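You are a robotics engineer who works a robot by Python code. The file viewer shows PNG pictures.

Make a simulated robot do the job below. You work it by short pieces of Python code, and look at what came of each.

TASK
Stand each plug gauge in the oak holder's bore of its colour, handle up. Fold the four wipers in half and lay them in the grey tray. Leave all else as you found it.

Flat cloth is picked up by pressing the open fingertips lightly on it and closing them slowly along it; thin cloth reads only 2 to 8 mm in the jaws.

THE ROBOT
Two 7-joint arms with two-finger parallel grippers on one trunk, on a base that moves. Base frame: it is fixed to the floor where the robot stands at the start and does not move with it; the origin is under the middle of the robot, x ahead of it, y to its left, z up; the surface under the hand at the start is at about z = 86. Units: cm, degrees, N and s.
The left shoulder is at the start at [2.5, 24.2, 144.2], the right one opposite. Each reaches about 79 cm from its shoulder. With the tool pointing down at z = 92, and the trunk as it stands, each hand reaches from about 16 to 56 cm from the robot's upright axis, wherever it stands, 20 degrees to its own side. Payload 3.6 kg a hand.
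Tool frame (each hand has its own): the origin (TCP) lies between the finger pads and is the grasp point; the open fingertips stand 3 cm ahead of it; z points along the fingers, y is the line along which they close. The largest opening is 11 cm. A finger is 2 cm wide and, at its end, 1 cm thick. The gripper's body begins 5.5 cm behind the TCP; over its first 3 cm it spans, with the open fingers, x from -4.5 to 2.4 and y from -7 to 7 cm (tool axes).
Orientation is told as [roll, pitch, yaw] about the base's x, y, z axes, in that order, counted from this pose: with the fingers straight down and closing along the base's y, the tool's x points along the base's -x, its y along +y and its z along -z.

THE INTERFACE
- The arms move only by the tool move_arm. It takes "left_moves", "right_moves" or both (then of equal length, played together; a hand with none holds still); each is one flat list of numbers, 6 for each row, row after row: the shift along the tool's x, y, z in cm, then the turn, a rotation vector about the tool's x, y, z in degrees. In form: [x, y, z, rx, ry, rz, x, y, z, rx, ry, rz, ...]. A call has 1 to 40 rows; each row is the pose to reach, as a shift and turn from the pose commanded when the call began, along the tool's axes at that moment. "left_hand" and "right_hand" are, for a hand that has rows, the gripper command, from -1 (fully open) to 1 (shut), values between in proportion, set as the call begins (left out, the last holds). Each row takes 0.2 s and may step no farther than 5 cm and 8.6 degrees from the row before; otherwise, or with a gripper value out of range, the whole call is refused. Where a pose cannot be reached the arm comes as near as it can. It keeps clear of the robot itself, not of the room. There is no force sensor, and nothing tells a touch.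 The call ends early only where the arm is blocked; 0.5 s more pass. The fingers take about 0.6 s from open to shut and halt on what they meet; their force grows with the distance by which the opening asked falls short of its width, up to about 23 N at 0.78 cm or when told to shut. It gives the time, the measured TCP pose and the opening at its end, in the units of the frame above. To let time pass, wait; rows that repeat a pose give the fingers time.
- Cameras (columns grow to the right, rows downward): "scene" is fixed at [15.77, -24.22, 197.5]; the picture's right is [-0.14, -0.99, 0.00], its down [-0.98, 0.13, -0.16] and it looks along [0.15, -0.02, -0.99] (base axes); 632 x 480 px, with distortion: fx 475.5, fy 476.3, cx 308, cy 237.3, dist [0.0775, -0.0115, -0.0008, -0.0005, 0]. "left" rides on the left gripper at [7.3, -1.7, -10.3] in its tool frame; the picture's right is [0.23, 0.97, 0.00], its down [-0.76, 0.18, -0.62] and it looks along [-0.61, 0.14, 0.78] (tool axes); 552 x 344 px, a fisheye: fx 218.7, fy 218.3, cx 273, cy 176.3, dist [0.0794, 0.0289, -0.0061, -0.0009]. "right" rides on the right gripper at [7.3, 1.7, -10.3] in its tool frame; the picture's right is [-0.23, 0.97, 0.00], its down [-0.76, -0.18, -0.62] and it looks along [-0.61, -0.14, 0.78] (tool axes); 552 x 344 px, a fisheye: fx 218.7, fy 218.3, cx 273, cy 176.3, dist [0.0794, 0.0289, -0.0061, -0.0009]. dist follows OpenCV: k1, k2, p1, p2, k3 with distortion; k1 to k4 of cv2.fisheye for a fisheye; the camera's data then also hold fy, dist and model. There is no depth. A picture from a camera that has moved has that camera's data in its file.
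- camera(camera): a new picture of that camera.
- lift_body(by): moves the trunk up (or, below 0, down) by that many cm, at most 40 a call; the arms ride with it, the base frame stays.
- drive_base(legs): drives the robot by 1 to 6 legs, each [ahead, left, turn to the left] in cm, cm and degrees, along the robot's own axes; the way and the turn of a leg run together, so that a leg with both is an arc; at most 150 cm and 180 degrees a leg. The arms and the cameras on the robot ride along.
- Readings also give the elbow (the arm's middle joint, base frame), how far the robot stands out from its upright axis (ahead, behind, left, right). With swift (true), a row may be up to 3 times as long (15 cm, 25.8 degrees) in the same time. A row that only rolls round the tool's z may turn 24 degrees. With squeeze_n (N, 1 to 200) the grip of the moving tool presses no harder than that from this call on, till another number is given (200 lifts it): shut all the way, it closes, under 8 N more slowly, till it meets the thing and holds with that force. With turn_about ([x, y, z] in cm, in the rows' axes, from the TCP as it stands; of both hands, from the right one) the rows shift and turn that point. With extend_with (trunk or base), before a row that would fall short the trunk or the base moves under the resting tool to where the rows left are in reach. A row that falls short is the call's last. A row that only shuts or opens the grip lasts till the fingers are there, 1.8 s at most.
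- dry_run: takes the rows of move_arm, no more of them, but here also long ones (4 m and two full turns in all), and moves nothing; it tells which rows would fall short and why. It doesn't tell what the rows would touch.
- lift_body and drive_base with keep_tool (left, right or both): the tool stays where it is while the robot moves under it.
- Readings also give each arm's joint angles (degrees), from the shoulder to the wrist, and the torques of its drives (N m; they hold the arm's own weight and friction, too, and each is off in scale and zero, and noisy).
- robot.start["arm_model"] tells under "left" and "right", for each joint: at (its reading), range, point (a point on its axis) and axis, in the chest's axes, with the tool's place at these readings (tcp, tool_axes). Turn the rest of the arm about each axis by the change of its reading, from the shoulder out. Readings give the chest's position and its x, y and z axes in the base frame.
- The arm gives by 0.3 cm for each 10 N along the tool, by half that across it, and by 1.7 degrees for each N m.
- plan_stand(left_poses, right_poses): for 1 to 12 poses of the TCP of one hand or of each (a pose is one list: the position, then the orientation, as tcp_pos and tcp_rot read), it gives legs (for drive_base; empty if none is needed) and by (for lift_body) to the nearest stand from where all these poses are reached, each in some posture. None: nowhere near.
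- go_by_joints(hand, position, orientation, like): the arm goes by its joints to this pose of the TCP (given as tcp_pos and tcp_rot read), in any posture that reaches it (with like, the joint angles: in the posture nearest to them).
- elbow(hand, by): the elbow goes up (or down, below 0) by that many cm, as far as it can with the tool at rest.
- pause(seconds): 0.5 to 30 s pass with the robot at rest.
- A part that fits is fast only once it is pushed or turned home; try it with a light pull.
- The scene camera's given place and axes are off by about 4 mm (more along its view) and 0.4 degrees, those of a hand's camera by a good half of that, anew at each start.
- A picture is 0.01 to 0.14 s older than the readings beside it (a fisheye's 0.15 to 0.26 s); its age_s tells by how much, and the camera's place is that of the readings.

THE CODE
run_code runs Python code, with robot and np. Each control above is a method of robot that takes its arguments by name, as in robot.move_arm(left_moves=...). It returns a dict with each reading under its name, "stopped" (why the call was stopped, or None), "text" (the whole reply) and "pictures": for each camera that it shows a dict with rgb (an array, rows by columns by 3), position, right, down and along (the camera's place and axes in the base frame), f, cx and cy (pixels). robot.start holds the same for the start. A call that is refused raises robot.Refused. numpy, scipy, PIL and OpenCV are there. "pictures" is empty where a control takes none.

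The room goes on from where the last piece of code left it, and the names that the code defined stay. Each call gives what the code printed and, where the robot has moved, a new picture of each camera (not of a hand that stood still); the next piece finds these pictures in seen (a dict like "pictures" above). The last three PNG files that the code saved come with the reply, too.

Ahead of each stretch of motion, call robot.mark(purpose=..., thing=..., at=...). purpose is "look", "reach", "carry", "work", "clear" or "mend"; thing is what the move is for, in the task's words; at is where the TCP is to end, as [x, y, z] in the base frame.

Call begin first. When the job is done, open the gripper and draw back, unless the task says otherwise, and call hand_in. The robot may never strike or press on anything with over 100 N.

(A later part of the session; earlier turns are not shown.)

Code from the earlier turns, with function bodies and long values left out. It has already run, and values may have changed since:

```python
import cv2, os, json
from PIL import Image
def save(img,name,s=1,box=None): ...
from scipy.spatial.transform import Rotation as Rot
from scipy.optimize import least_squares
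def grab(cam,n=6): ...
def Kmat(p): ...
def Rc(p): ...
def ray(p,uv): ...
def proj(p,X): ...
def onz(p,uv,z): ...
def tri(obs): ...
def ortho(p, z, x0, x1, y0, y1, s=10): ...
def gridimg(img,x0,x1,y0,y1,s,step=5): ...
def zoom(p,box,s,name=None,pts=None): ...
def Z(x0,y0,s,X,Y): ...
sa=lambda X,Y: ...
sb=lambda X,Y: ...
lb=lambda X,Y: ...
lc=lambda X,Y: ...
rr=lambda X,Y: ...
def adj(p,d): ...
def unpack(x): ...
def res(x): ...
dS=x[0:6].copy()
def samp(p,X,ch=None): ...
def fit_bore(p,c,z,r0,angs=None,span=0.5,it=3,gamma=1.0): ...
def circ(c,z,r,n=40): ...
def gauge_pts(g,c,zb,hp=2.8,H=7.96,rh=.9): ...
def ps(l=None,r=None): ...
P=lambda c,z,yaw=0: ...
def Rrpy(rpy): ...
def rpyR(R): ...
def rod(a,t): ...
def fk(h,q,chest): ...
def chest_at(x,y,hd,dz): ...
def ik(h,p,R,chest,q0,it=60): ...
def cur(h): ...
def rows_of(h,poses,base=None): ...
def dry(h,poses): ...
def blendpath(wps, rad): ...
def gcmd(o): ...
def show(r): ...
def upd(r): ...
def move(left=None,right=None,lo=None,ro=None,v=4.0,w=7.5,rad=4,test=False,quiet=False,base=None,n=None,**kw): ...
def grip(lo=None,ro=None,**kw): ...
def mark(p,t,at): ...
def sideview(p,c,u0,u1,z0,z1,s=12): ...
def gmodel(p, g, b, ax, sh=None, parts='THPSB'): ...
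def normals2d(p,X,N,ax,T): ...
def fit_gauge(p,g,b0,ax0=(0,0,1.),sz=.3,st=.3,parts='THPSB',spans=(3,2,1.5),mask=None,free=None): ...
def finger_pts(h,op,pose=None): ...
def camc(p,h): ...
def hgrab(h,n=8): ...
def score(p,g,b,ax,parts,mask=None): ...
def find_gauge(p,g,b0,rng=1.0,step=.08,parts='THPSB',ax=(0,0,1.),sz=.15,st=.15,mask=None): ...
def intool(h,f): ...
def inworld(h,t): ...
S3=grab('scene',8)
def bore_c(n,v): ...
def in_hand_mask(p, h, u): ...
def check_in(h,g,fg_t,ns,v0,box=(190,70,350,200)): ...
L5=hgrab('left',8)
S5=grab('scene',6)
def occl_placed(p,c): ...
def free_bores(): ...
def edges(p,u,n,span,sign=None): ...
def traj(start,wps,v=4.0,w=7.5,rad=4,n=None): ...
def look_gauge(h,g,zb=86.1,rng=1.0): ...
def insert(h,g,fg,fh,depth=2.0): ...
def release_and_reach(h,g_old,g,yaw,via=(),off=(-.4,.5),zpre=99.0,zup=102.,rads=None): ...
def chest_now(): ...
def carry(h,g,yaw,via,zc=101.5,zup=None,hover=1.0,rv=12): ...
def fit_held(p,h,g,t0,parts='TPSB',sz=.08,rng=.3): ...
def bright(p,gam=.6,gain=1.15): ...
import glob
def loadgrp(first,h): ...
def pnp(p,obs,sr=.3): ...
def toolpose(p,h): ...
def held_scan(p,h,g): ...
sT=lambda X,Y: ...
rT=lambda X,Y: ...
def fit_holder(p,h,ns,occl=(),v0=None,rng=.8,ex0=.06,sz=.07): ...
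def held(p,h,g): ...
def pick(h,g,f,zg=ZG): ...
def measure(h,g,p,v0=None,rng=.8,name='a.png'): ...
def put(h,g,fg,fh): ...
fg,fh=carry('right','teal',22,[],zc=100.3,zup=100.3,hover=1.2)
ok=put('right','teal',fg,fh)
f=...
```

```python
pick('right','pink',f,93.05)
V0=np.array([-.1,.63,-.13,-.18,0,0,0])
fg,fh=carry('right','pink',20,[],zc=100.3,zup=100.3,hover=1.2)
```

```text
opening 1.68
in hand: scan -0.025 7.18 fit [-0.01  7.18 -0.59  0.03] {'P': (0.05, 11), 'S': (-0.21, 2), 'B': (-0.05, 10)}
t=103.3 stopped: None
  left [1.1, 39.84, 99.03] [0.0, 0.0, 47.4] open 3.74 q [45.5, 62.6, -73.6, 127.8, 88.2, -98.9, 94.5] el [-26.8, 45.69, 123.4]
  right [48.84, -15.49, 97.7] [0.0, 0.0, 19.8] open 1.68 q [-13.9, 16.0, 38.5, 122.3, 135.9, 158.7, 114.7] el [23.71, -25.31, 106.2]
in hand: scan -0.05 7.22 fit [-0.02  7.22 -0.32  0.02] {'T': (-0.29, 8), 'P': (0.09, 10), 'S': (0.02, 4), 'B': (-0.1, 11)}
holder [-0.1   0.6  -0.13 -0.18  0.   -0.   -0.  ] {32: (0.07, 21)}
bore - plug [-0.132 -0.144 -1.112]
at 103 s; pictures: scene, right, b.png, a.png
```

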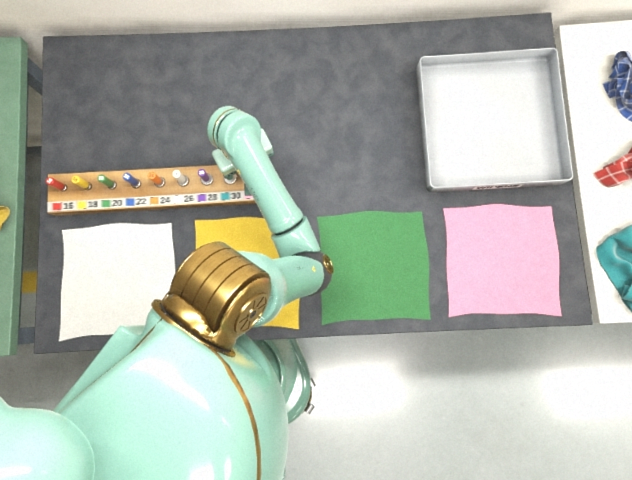

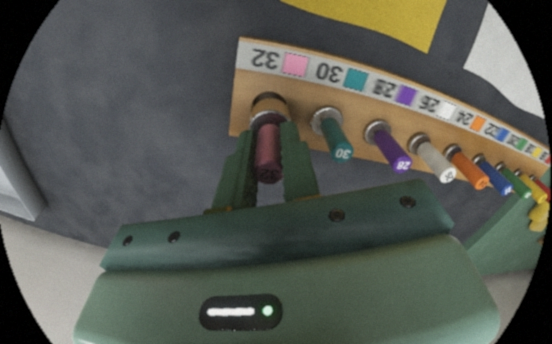

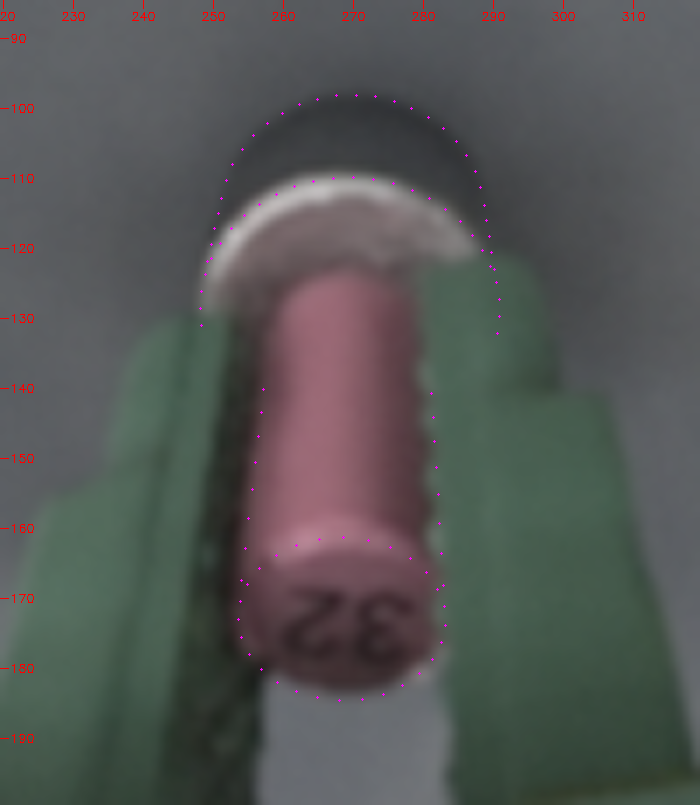

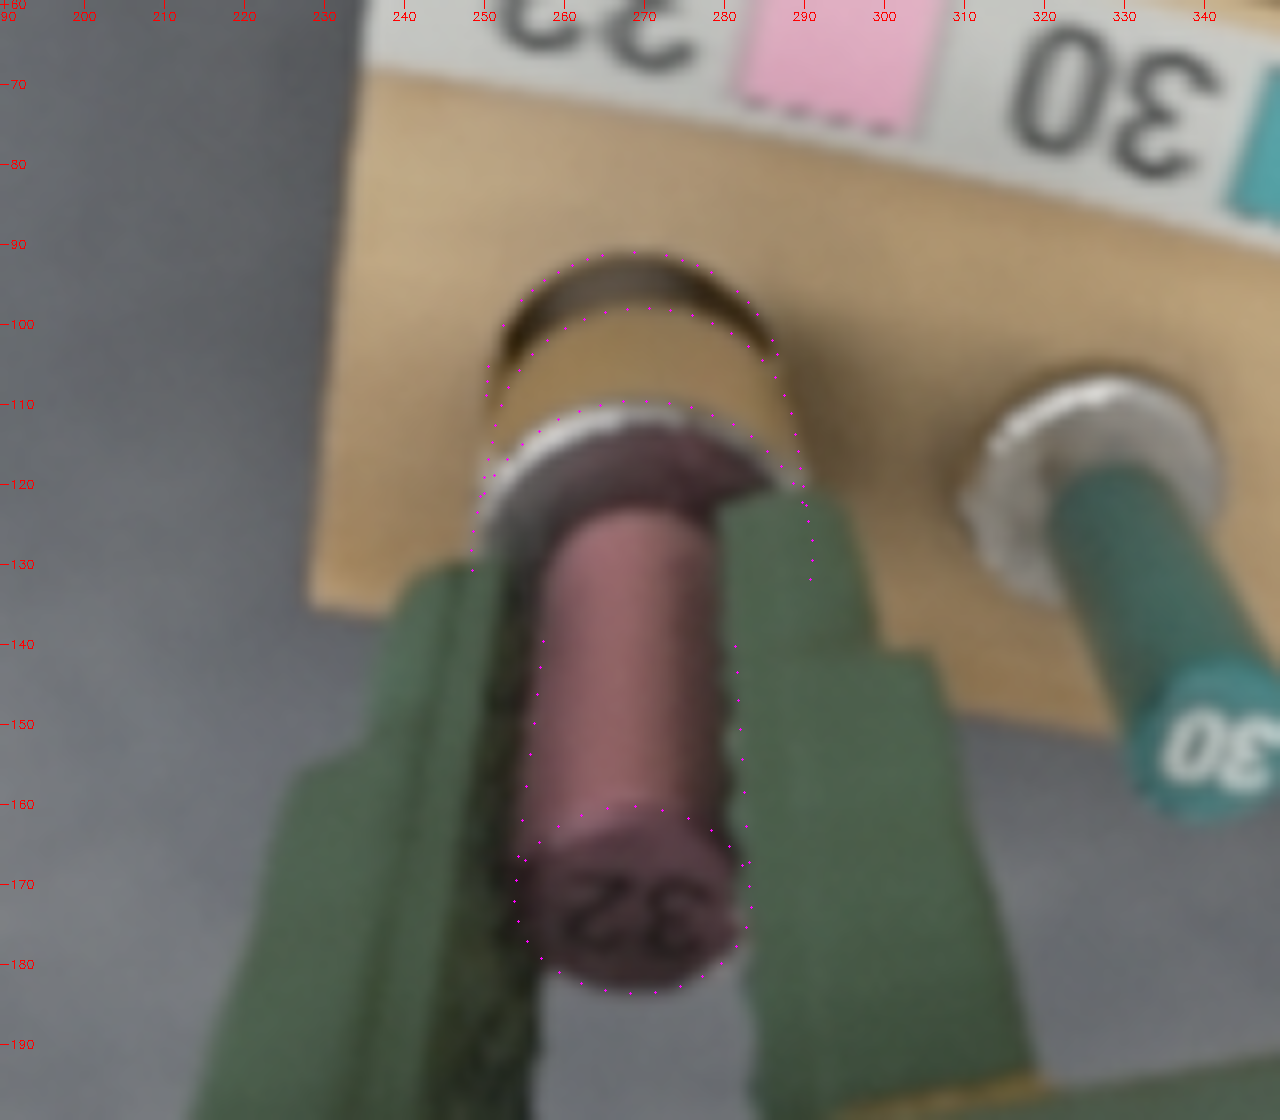

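```python
ok=put('right','pink',fg,fh); print(ok)
def cloth_mask(img,name):
    hsv=cv2.cvtColor(img,cv2.COLOR_RGB2HSV).astype(int); H,S_,V=hsv[...,0],hsv[...,1],hsv[...,2]
    return {'white':(V>175)&(S_<45),'yellow':(H>18)&(H<36)&(S_>90)&(V>165),'green':(H>50)&(H<75)&(S_>55)&(V>110),'pink':(H>150)&(S_>30)&(V>170)}[name]
def outline(p,name,seed,z=86.3,box=(0,90,-95,45),s=10):
    im=ortho(p,z,*box,s); m=cloth_mask(im,name).astype(np.uint8); m=cv2.morphologyEx(m,cv2.MORPH_OPEN,np.ones((5,5),np.uint8))
    n,lab=cv2.connectedComponents(m); k=lab[int((box[1]-seed[0])*s),int((box[3]-seed[1])*s)]
    c=max(cv2.findContours((lab==k).astype(np.uint8),cv2.RETR_EXTERNAL,cv2.CHAIN_APPROX_NONE)[0],key=len)[:,0].astype(float)
    return np.c_[box[1]-(c[:,1]+.5)/s,box[3]-(c[:,0]+.5)/s]
def corners(o):
    c=o.mean(0); return {k:o[np.argmax((o-c)@np.array(d))] for k,d in dict(fl=(1.07,.93),fr=(.93,-1.07),nr=(-1.07,-.93),nl=(-.93,1.07)).items()}
S3a=adj(S3,dS); S5a=adj(S5,dS); OUT={}
for nm,seed,p in (('white',(29,19),S3a),('yellow',(27,-11),S3a),('green',(24,-41),S5a),('pink',(22,-70),S5a)):
    OUT[nm]=outline(p,nm,seed); print(nm,{k:np.round(v,1) for k,v in corners(OUT[nm]).items()},'area',round(cv2.contourArea(OUT[nm].astype(np.float32))))
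Image.fromarray(gridimg(np.hstack([ortho(S3a,86.3,0,80,-27,45,11),ortho(S5a,86.3,0,80,-95,-27,11)]),0,80,-95,45,11)).save('a.png')
```

```text
corr [-0.132 -0.144 -1.112]
at [48.75, -15.61, 94.53] aim [ 48.71 -15.63  94.59] None
slip [ 0.06  0.01 -0.03] gauge-bore [ 0.1   0.03 -2.09]
True
white {'fl': array([42.8, 29.2]), 'fr': array([41. ,  4.5]), 'nr': array([16. ,  6.5]), 'nl': array([17.8, 31.2])} area 620
yellow {'fl': array([41., -1.]), 'fr': array([ 37.6, -25.7]), 'nr': array([ 13., -22.]), 'nl': array([16.2,  2.5])} area 628
green {'fl': array([ 37.8, -29.8]), 'fr': array([ 35.6, -54.4]), 'nr': array([ 11., -52.]), 'nl': array([ 13. , -27.4])} area 623
pink {'fl': array([ 36. , -59.8]), 'fr': array([ 32.8, -84.6]), 'nr': array([  7.8, -81.2]), 'nl': array([ 10.8, -56.4])} area 634
at 105 s; pictures: scene, right, c.png, a.png
```

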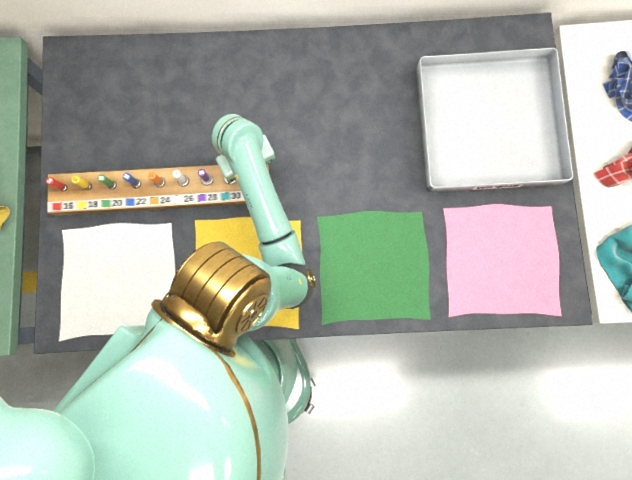

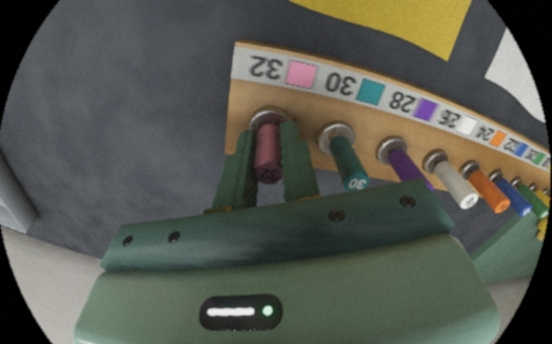

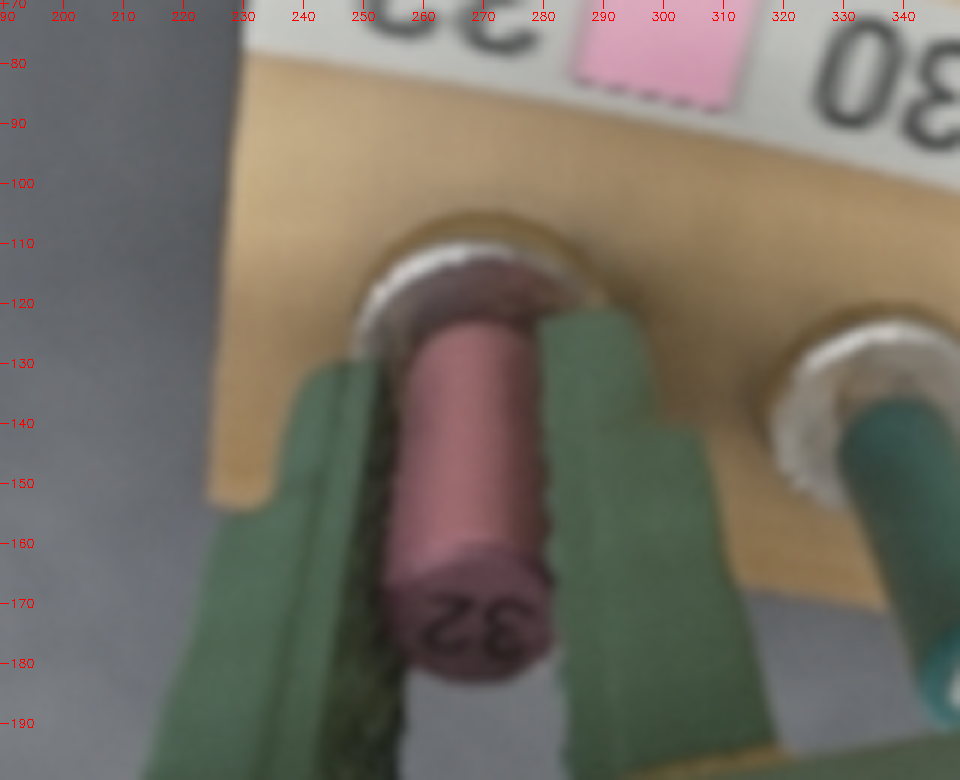

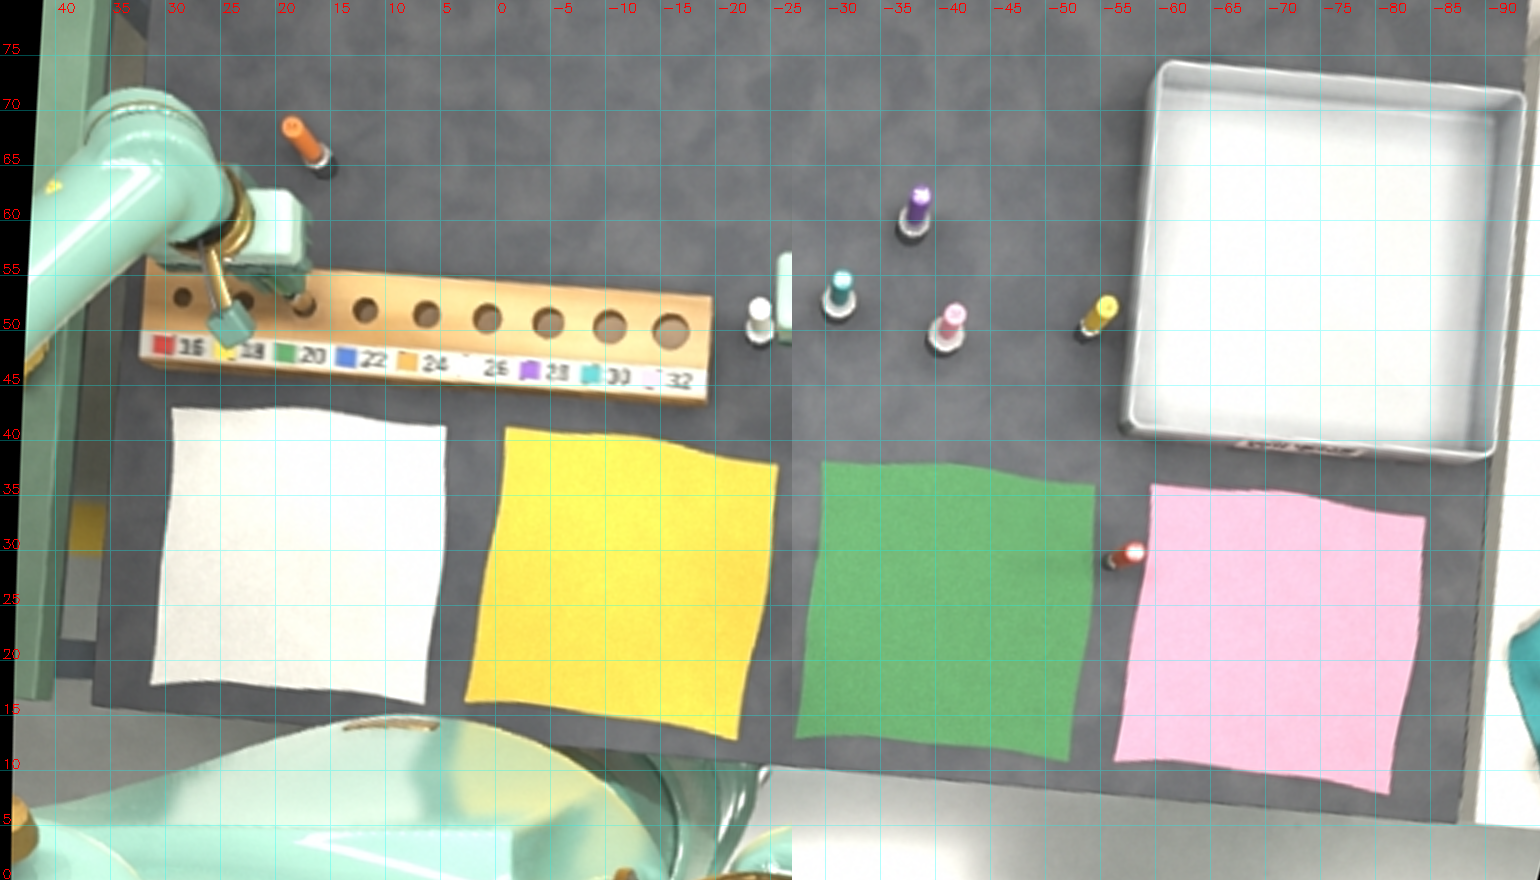

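```python
js=sorted(glob.glob('pics/*_right.json')); grp={}
for j in js:
    d=json.load(open(j)); grp.setdefault(tuple(float(a) for a in np.round(d['position'],1)),[]).append(j)
ky=[k for k in grp if k[1]<-57]; print([(k,grp[k][0]) for k in ky])
RY=loadgrp(grp[ky[0]][0][5:8],'right'); RY2=loadgrp(grp[ky[1]][0][5:8],'right')
Image.fromarray(np.hstack([sideview(RY,(-.24,.2),-30,30,60,125,11),sideview(RY2,(-.24,.2),-30,30,60,125,11)])).save('a.png')
Image.fromarray(np.hstack([gridimg(ortho(S5a,8,-35,25,-40,10,14),-35,25,-40,10,14),gridimg(ortho(S5a,20,-35,25,-40,10,14),-35,25,-40,10,14)])).save('b.png')
Image.fromarray(gridimg((255*(ortho(L5,0,-30,70,0,70,12)/255)**.6).astype(np.uint8),-30,70,0,70,12)).save('c.png')
```

```text
[((46.5, -59.8, 109.3), 'pics/346_right.json'), ((46.6, -59.7, 103.4), 'pics/358_right.json')]
[0.78894179 0.61446794]
[0.78782068 0.61590468]
at 105 s; pictures: a.png, b.png, c.png
```

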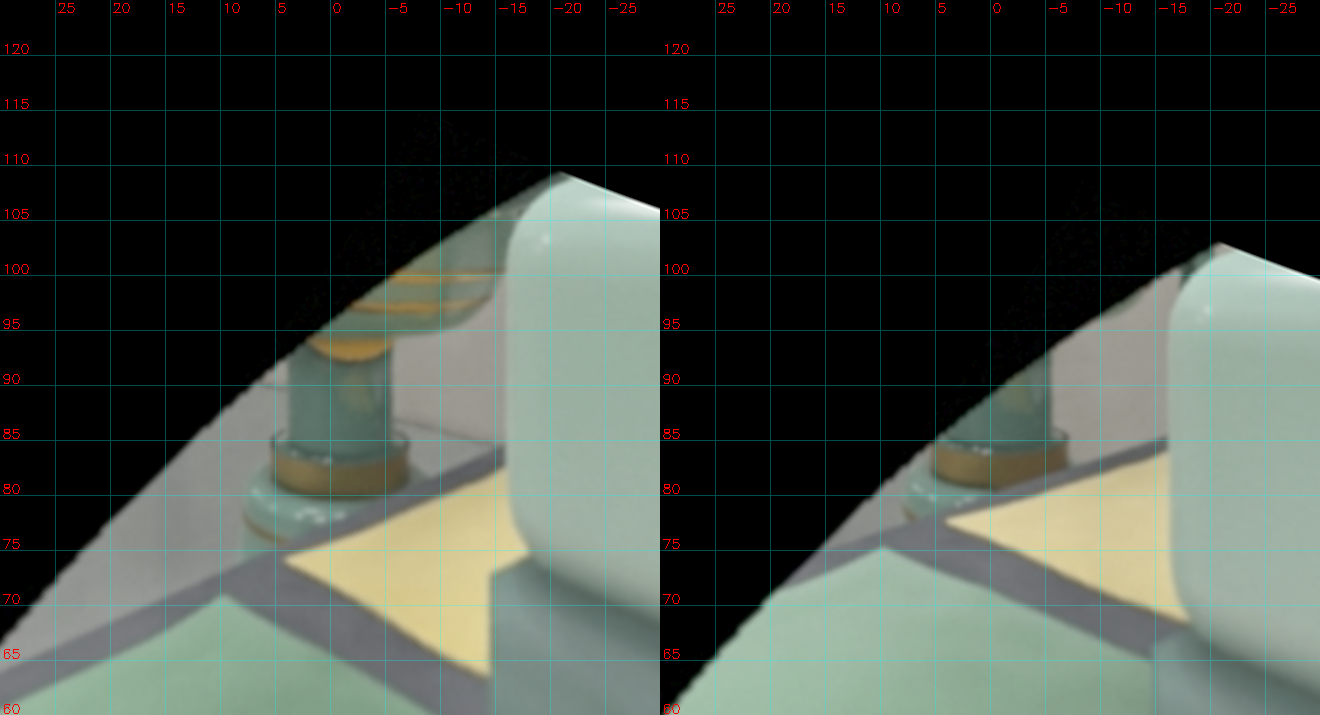

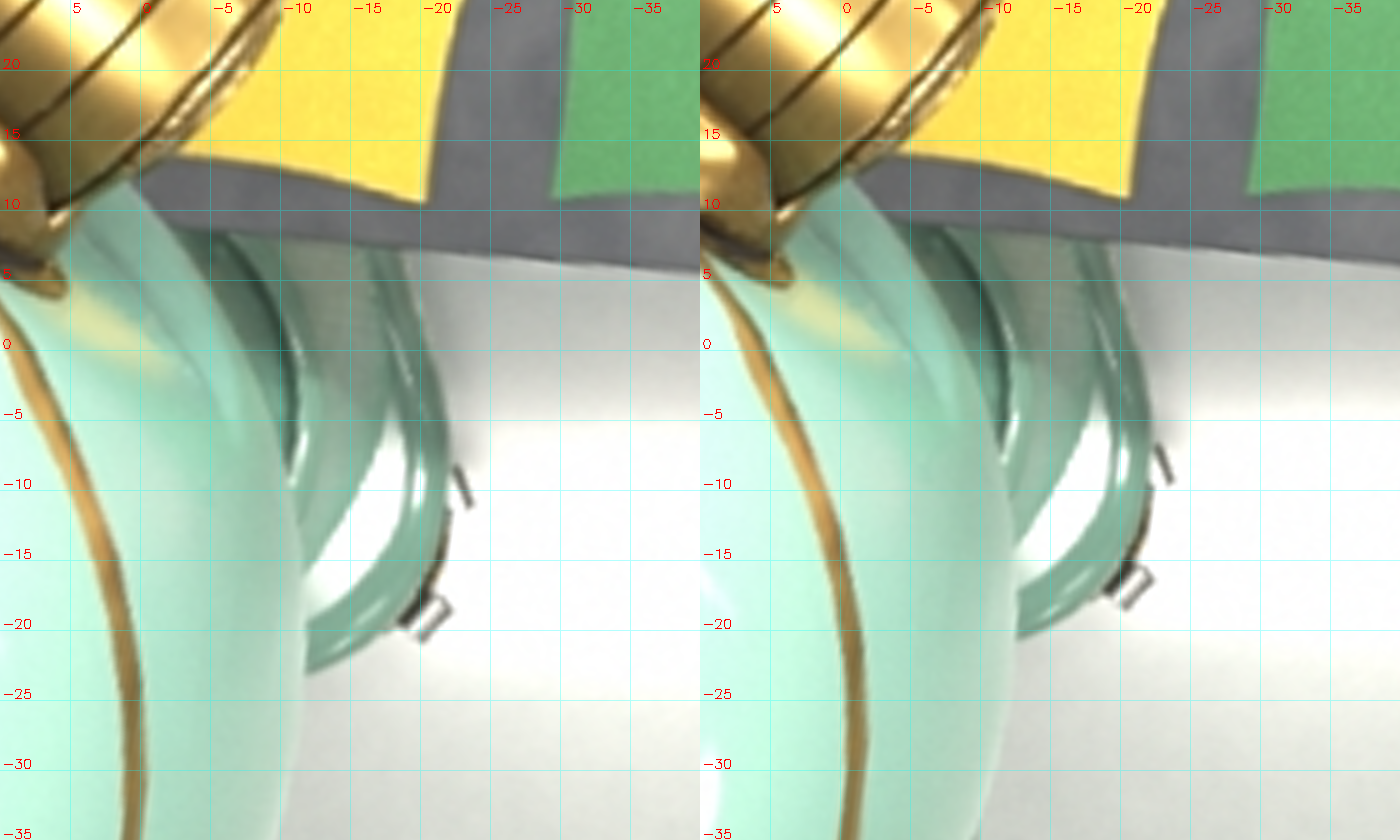

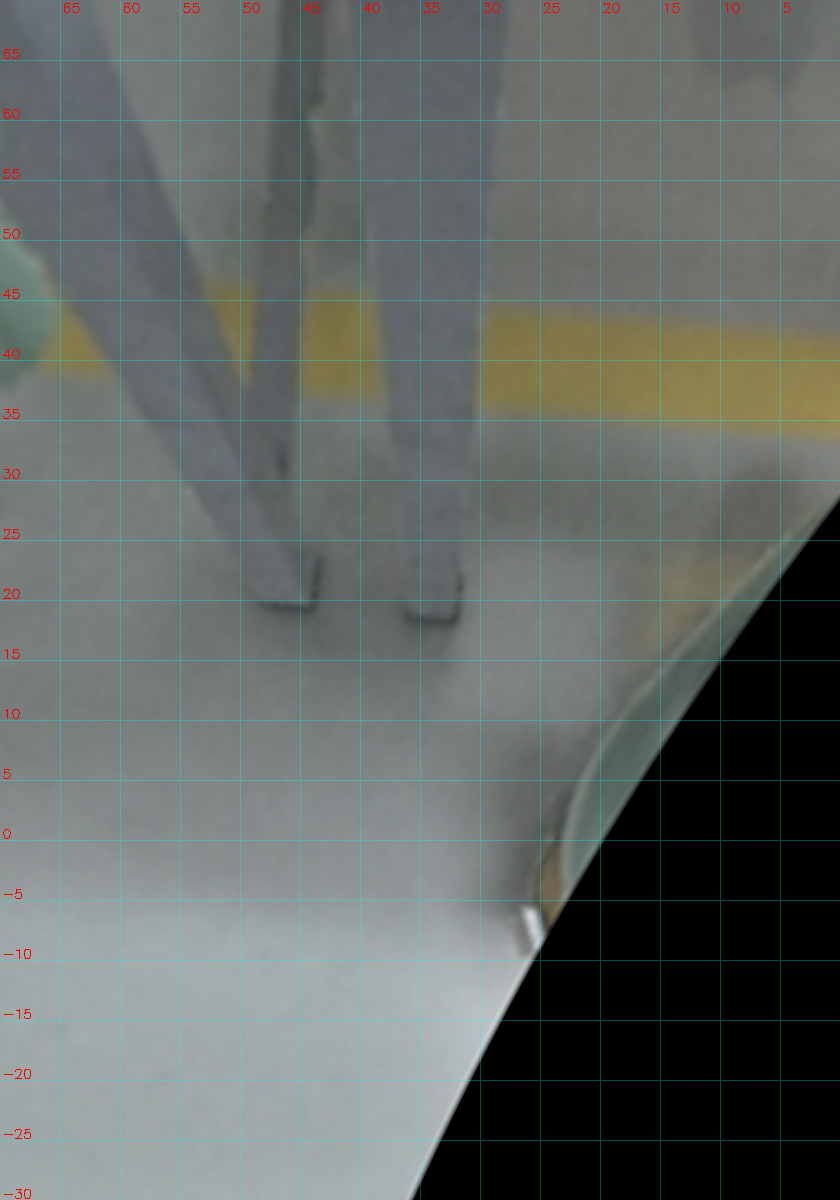

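```python
p0,R=cur('right'); mark('clear','pink plug gauge',[42,-9,103])
upd(robot.move_arm(right_moves=[0.]*6,right_hand=gcmd(3.8)))
r=move(right=[(np.r_[p0[:2],103],R),([45,-6,103.5],[0,0,50])],rad=3,v=4.5)
mark('reach','white wiper',[45,-6,103.5])
r=upd(robot.drive_base(legs=[[0,0,-37]],keep_tool='right')); show(r); print(r['robot x, y, heading'],r['chest position'])
```

```text
t=107.8 stopped: None
  left [1.09, 39.85, 99.02] [0.0, 0.0, 47.4] open 3.74 q [45.5, 62.6, -73.6, 127.8, 88.2, -98.9, 94.5] el [-26.8, 45.69, 123.4]
  right [45.02, -6.04, 103.44] [-0.4, 0.1, 50.3] open 3.77 q [-11.6, 37.0, 14.0, 134.0, 149.4, 165.1, 120.1] el [32.31, -29.18, 110.7]
t=113.5 stopped: None
  left [25.15, 30.96, 99.0] [-0.1, 0.0, 9.9] open 3.74 q [45.5, 62.6, -73.6, 127.8, 88.2, -98.9, 94.5] el [6.59, 52.49, 123.41]
  right [44.95, -6.34, 103.41] [-0.3, 0.1, 49.7] open 3.77 q [37.2, 16.7, -37.4, 100.6, 146.3, 159.6, 114.3] el [27.79, -26.99, 111.61]
[-0.03, 0.01, 10.0] [1.48, 0.3, 135.19]
at 114 s; pictures: scene, right, left
```

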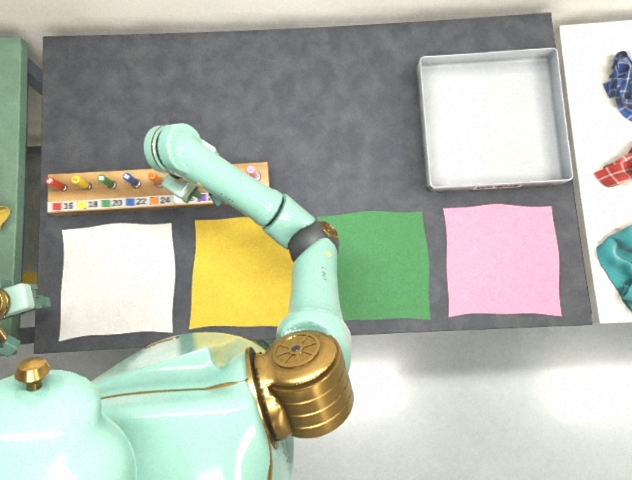

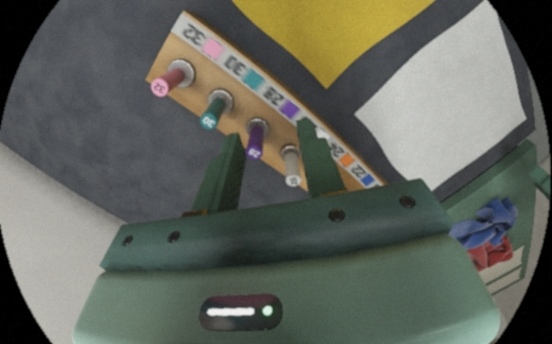

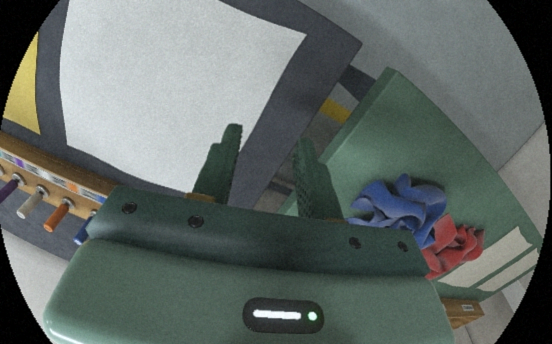

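```python
def midline(o,inset=3.5):
    c=corners(o); u=(c['fl']+c['fr']-c['nl']-c['nr']); v=(c['fl']+c['nl']-c['fr']-c['nr']); u/=np.linalg.norm(u); v/=np.linalg.norm(v)
    a=(np.arctan2(u[1],u[0])+np.arctan2(-v[0],v[1]))/2; u=np.array([np.cos(a),np.sin(a)]); v=np.array([-u[1],u[0]])
    m=np.mean(list(c.values()),0); q=np.c_[(o-m)@u,(o-m)@v]
    mid=q[np.abs(q[:,0])<1.5]; vl,vr=mid[mid[:,1]>0,1].mean(),mid[mid[:,1]<0,1].mean(); out={}
    for h,vv in (('left',vl-inset),('right',vr+inset)):
        col=q[np.abs(q[:,1]-vv)<2]; uu=(col[col[:,0]>5,0].mean()+col[col[:,0]<-5,0].mean())/2; out[h]=m+uu*u+vv*v
    out['yaw']=np.degrees(a); out['c']=c; return out
S10=adj(grab('scene',8),dS); ML=midline(outline(S10,'white',(29,19))); print(ML)
def Rh(h,yaw,tilt=0):
    # fingers close along the cloth's depth axis, cameras outward; tilt leans the fingertips away from the robot
    return Rot.from_euler('z',yaw,degrees=True).as_matrix()@Rot.from_euler('y',-tilt,degrees=True).as_matrix()@Rrpy([0,0,-90 if h=='left' else 90])
yw=ML['yaw']; PL=np.r_[ML['left']+[0,.2],93.5]; PR=np.r_[ML['right']+[0,.4],93.5]
WL=[(PL+[0,0,3],Rh('left',yw)),(PL,Rh('left',yw))]; WR=[(PR+[3,-2,7],Rh('right',yw)),(PR+[0,0,3],Rh('right',yw)),(PR,Rh('right',yw))]
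move(left=WL,right=WR,test=True,w=8.2)
print(robot.dry_run(left_moves=rows_of('left',WL+[(PL-[0,0,4.5],Rh('left',yw)),(PL+[0,0,13],Rh('left',yw,20))]),right_moves=rows_of('right',WR[1:]+[(PR-[0,0,4.5],Rh('right',yw)),(PR+[0,0,13],Rh('right',yw,20))]))['text'])
```

```text
{'left': array([30.4319714 , 26.55871797]), 'right': array([28.92684362,  8.30809146]), 'yaw': np.float64(-4.195908049133296), 'c': {'fl': array([42.85, 29.35]), 'fr': array([41.05,  4.55]), 'nr': array([16.05,  6.45]), 'nl': array([17.85, 31.15])}}
rows 17 every row is in reach
every row is in reach
at 114 s; pictures: scene
```

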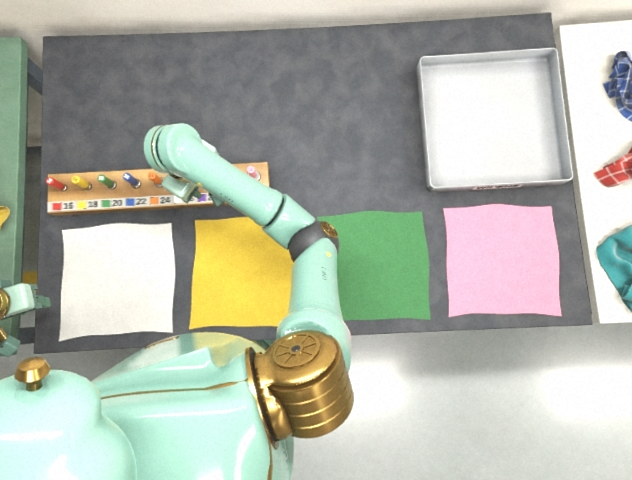

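```python
mark('reach','white wiper',PL)
r=move(left=WL,right=WR,lo=5.2,ro=5.2,w=8.2,v=4.5)
LW=hgrab('left',8); RW=hgrab('right',8)
ow=outline(S10,'white',(29,19)); ow3=np.c_[ow[::8],np.full(len(ow[::8]),86.3)]
zoom(LW,(0,0,552,260),3,'a.png',proj(LW,ow3)); zoom(RW,(0,0,552,260),3,'b.png',proj(RW,ow3)); print(r['left_joint torques'],r['right_joint torques'])
```

```text
Traceback (most recent call last):
  File "code54", line 3, in <module>
    r=move(left=WL,right=WR,lo=5.2,ro=5.2,w=8.2,v=4.5)
  File "code10", line 54, in move
    r=upd(robot.move_arm(**args,**kw))
          ~~~~~~~~~~~~~~^^^^^^^^^^^^^
Refused: row 13 steps farther than a row can; nothing moved
at 114 s; pictures: scene
```

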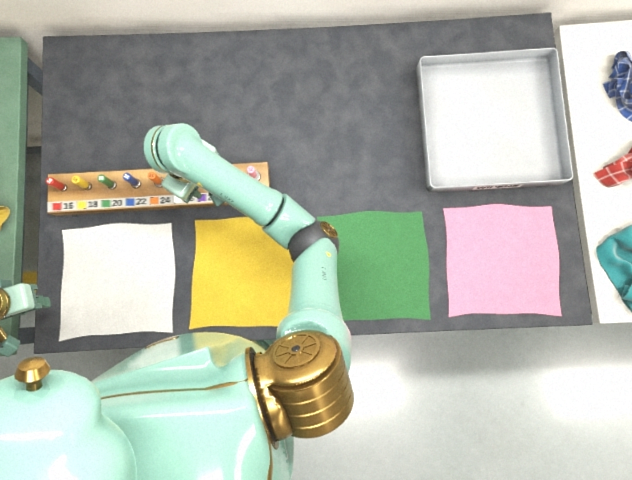

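```python
_traj0=traj
def traj(start,wps,v=4.0,w=7.5,rad=4,n=None):
    while True:
        T=_traj0(start,wps,v,w,rad,n); A=[start]+T
        if max(np.linalg.norm(a[0]-b[0]) for a,b in zip(A,A[1:]))<4.9 and max(np.degrees(Rot.from_matrix(a[1].T@b[1]).magnitude()) for a,b in zip(A,A[1:]))<8.45: return T
        n=len(T)+1
mark('reach','white wiper',PL)
r=move(left=WL,right=WR,lo=5.2,ro=5.2,w=8.0,v=4.5)
LW=hgrab('left',8); RW=hgrab('right',8)
ow=outline(S10,'white',(29,19)); ow3=np.c_[ow[::8],np.full(len(ow[::8]),86.3)]
zoom(LW,(0,0,552,260),3,'a.png',proj(LW,ow3)); zoom(RW,(0,0,552,260),3,'b.png',proj(RW,ow3)); print(r['left_joint torques'],r['right_joint torques'])
```

```text
t=117.2 stopped: None
  left [30.39, 26.76, 93.51] [-0.1, 0.2, -94.1] open 5.26 q [45.9, 47.4, -76.9, 111.7, 83.0, -97.4, -10.8] el [11.8, 48.01, 118.79]
  right [28.87, 8.68, 93.5] [0.1, 0.1, 85.9] open 5.16 q [21.2, -2.4, -56.2, 96.1, 142.1, 138.6, 110.9] el [18.39, -17.48, 106.29]
[11.35, 3.41, 5.46, 4.32, -0.08, 0.01, 0.0] [7.28, -5.56, 1.24, 5.97, -0.16, 0.08, 0.07]
at 117 s; pictures: scene, right, left, a.png, b.png
```

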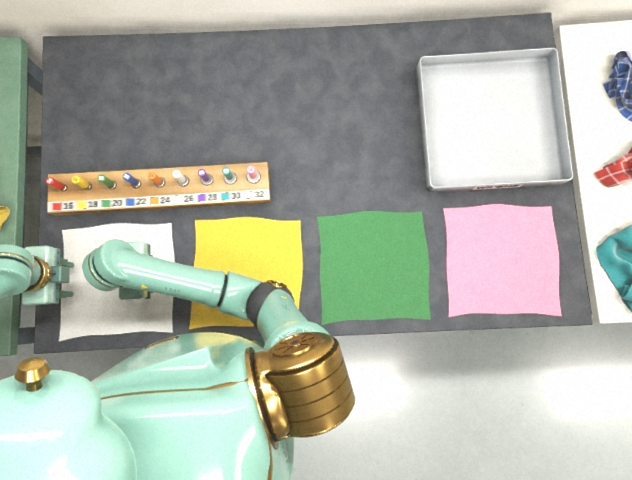

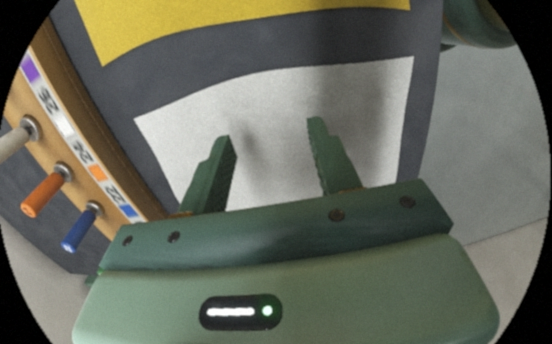

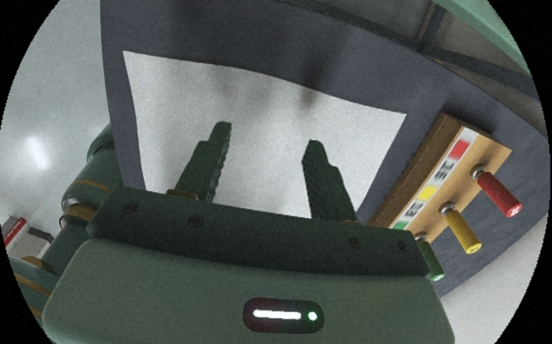

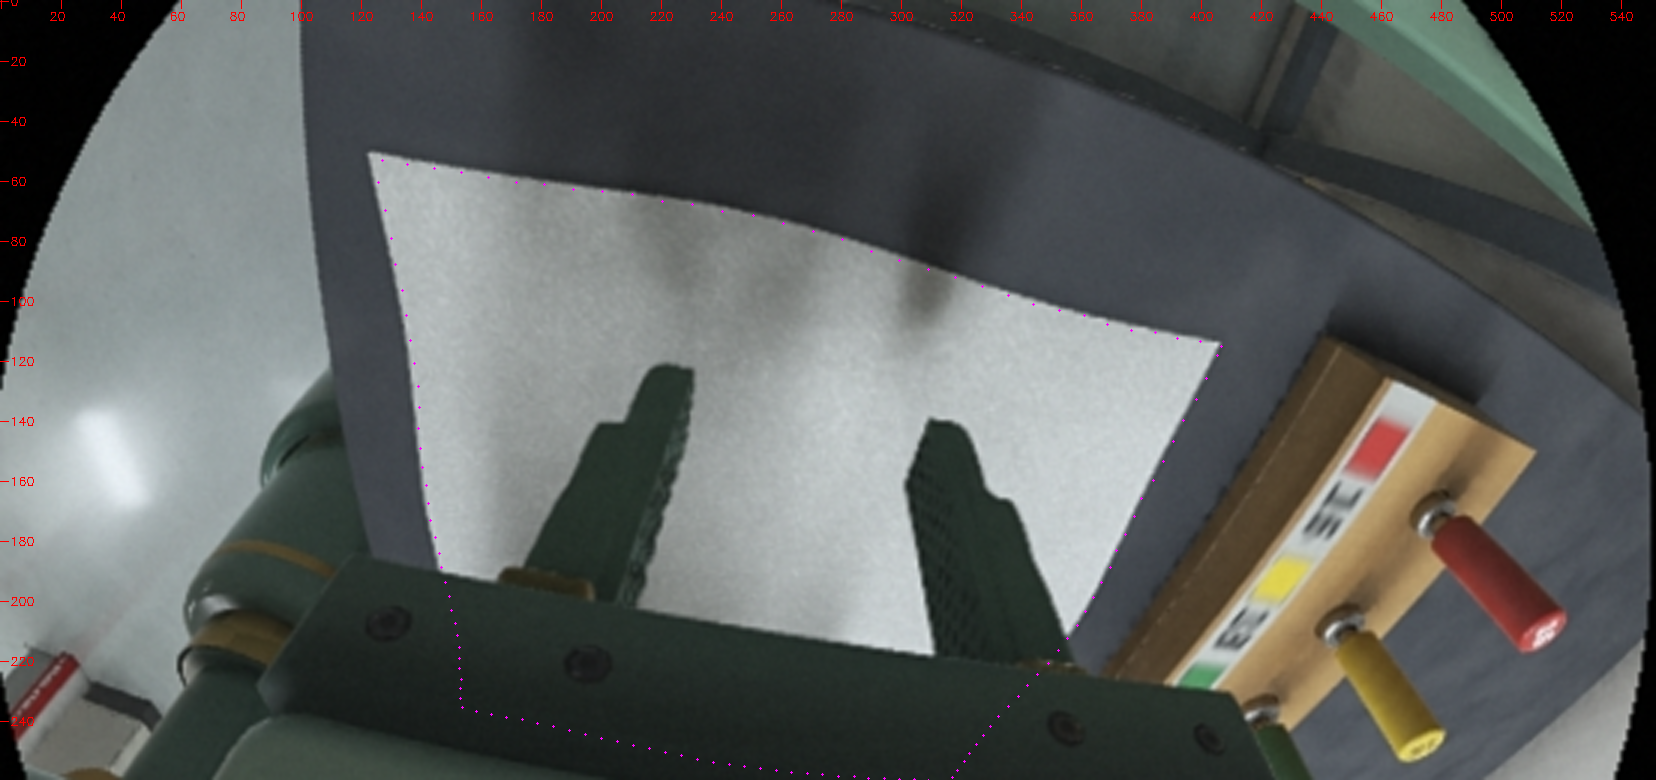

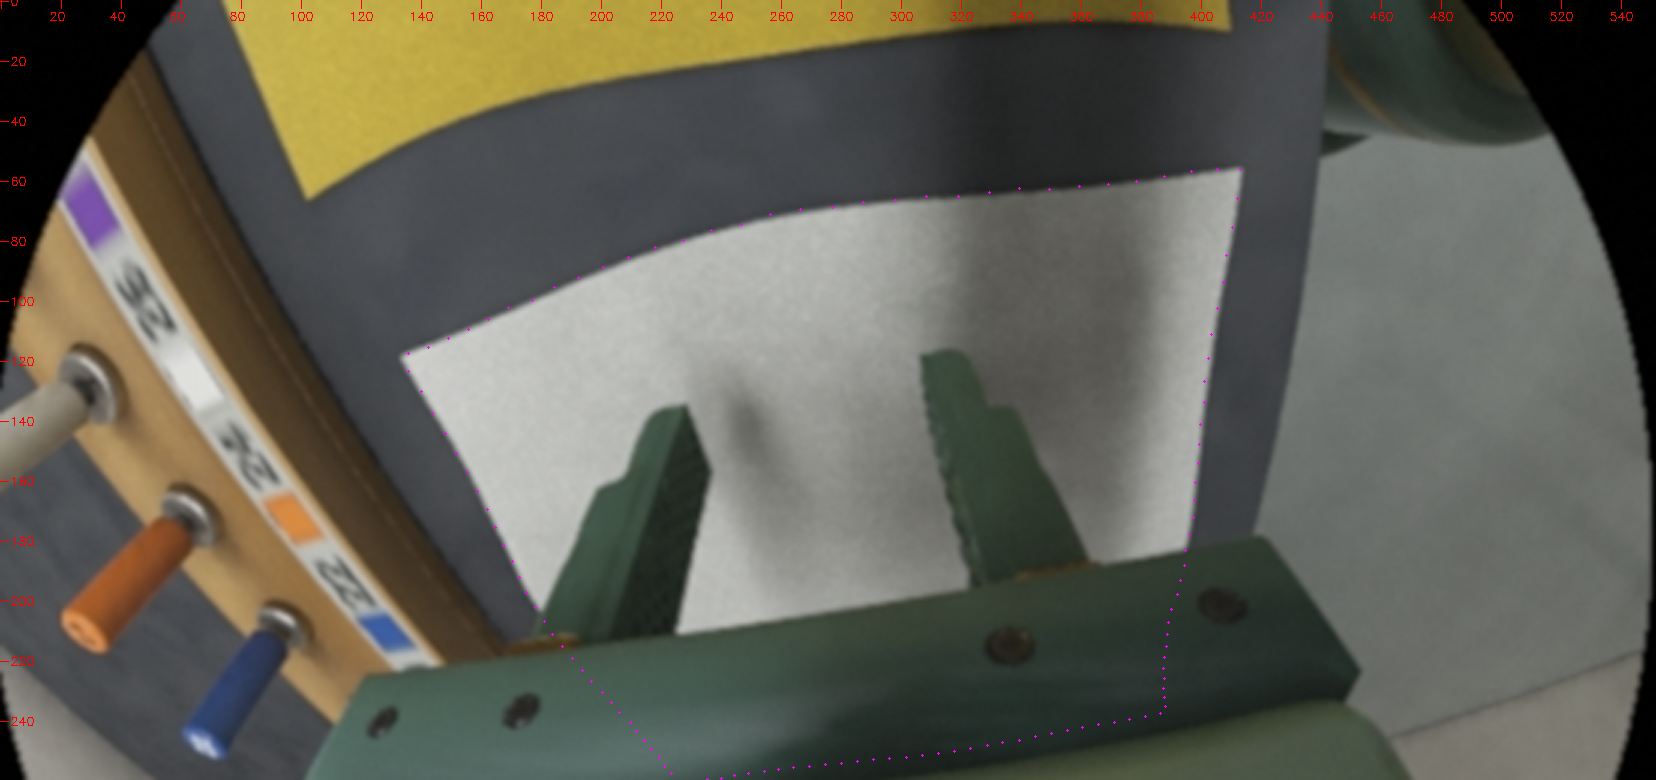

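```python
from scipy.ndimage import gaussian_filter1d
def fit_outline(p,h,o,z=86.3):
    os_=gaussian_filter1d(o,6,axis=0,mode='wrap'); t=np.roll(os_,-3,0)-np.roll(os_,3,0); t/=np.linalg.norm(t,axis=1)[:,None]; n=np.c_[t[:,1],-t[:,0]]
    n*=np.sign(((os_-o.mean(0))*n).sum(1))[:,None]; cs=np.array(list(corners(o).values()))
    keep=np.min(np.linalg.norm(os_[:,None]-cs[None],axis=2),1)>1.5; keep&=np.arange(len(o))%4==0
    X=np.c_[os_[keep],np.full(keep.sum(),z)]; N=np.c_[n[keep],np.zeros(keep.sum())]; v=np.zeros(4); c=X.mean(0)
    M=lambda v:(X-c)@Rot.from_euler('z',v[3],degrees=True).as_matrix().T+c+v[:3]
    for span in (9,4,2,1.5):
        u,n2=normals2d(p,M(v),N,np.array([0,0,1.]),np.array(['R']*len(X))); E,m=edges(p,u,n2,span,-np.ones(len(u))); w=np.clip(m/.04,0,1)*in_hand_mask(p,h,u)
        s=least_squares(lambda v:np.r_[w*((proj(p,M(v))-E)*n2).sum(1),v[3]/.5],v,loss='soft_l1'); v=s.x
    return v,M(v),int((w>.5).sum()),float(np.sqrt(np.mean(s.fun[:-1][w>.5]**2)))
def refine(p,h,o,ML):
    v,X,k,e=fit_outline(p,h,o); c=o.mean(0); t=(ML[h]-c)@Rot.from_euler('z',v[3],degrees=True).as_matrix()[:2,:2].T+c+v[:2]
    print(h,'offset',np.round(v,2),k,round(e,2),'pinch',np.round(t,2)); return np.r_[t,86.3+v[2]]
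TL=refine(LW,'left',ow,ML); TR=refine(RW,'right',ow,ML)
def press(TL,TR,yw,dz,name):
    a=TL+[0,0,3+dz[0]]; b=TR+[0,0,3+dz[1]]; mark('reach',name+' wiper',a)
    r=move(left=[(a+[0,0,1.5],Rh('left',yw)),(a,Rh('left',yw))],right=[(b+[0,0,1.5],Rh('right',yw)),(b,Rh('right',yw))],v=1.6,rad=1)
    print('aim',np.round(a,2),np.round(b,2)); print('held off by',round(r['left_tcp_pos'][2]-a[2],2),round(r['right_tcp_pos'][2]-b[2],2),r['left_joint torques'],r['right_joint torques']); return r
```

```text
left offset [-0.12  0.09 -0.   -0.03] 91 0.21 pinch [30.32 26.65]
right offset [-0.04  0.1  -0.02 -0.06] 74 0.21 pinch [28.88  8.4 ]
at 117 s; pictures: none, as the robot has not moved
```

```python
r=press(TL,TR,yw,(-.33,-.33),'white')
```

```text
t=118.7 stopped: None
  left [30.35, 26.59, 89.36] [0.4, -0.2, -94.3] open 5.23 q [41.8, 44.9, -77.4, 105.3, 76.2, -90.6, -16.1] el [11.3, 46.79, 117.0]
  right [28.89, 8.39, 89.25] [-0.2, 0.1, 85.9] open 5.18 q [15.9, -4.1, -52.3, 89.6, 143.5, 126.3, 113.0] el [15.7, -17.19, 105.5]
aim [30.32 26.65 88.97] [28.88  8.4  88.95]
held off by 0.39 0.3 [8.0, 3.01, 2.6, 1.84, 0.0, -0.05, -0.27] [5.54, -4.72, 0.04, 4.71, 0.07, 0.11, 0.02]
at 119 s; pictures: scene, right, left
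```

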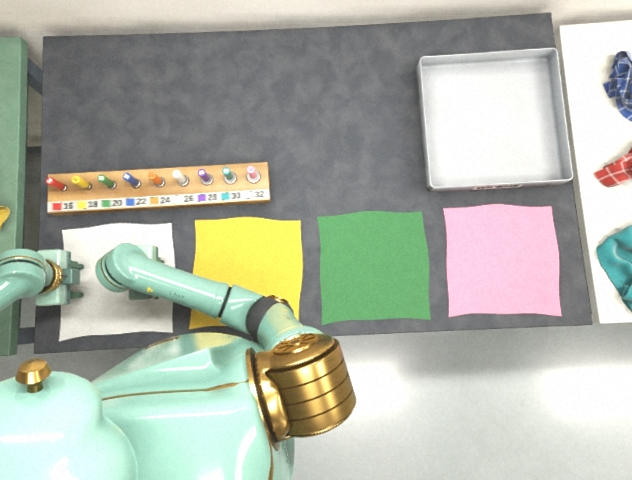

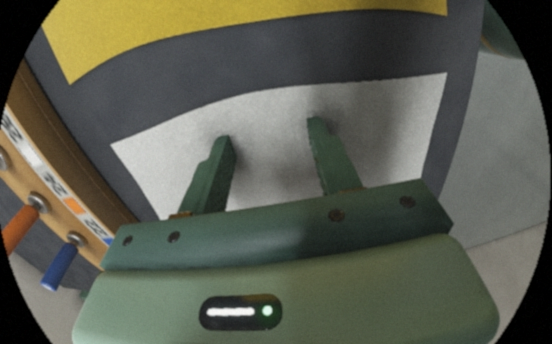

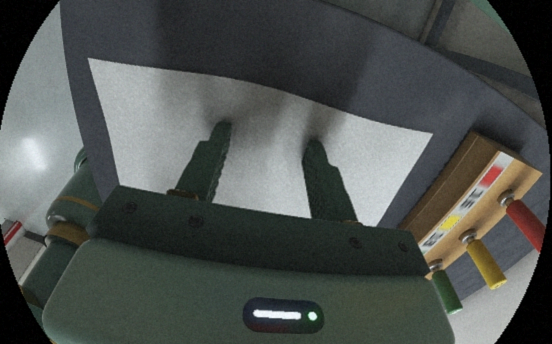

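```python
mark('work','white wiper',TL+[0,0,3])
r=upd(robot.move_arm(left_moves=[0,0,-.17,0,0,0]+[0,0,-.17,0,0,0],right_moves=[0,0,-.05,0,0,0]*2,left_hand=1,right_hand=1,squeeze_n=7.5)); show(r); print(r['left_joint torques'],r['right_joint torques'])
zoom(hgrab('left',6),(80,40,460,230),4,'a.png'); zoom(hgrab('right',6),(80,40,460,230),4,'b.png')
```

```text
t=120.6 stopped: None
  left [30.43, 26.58, 89.39] [0.4, -0.1, -94.2] open 3.24 q [41.9, 44.7, -77.4, 105.3, 76.3, -90.9, -15.8] el [11.4, 46.8, 116.9]
  right [28.95, 8.47, 89.25] [-0.2, -0.2, 85.9] open 3.26 q [15.7, -4.2, -52.0, 89.8, 143.5, 126.1, 112.8] el [15.61, -17.09, 105.51]
[9.8, 3.54, 3.0, 2.26, 0.02, -0.25, -0.01] [4.46, -4.01, -0.15, 4.64, 0.05, 0.32, 0.06]
at 121 s; pictures: scene, right, left, a.png, b.png
```

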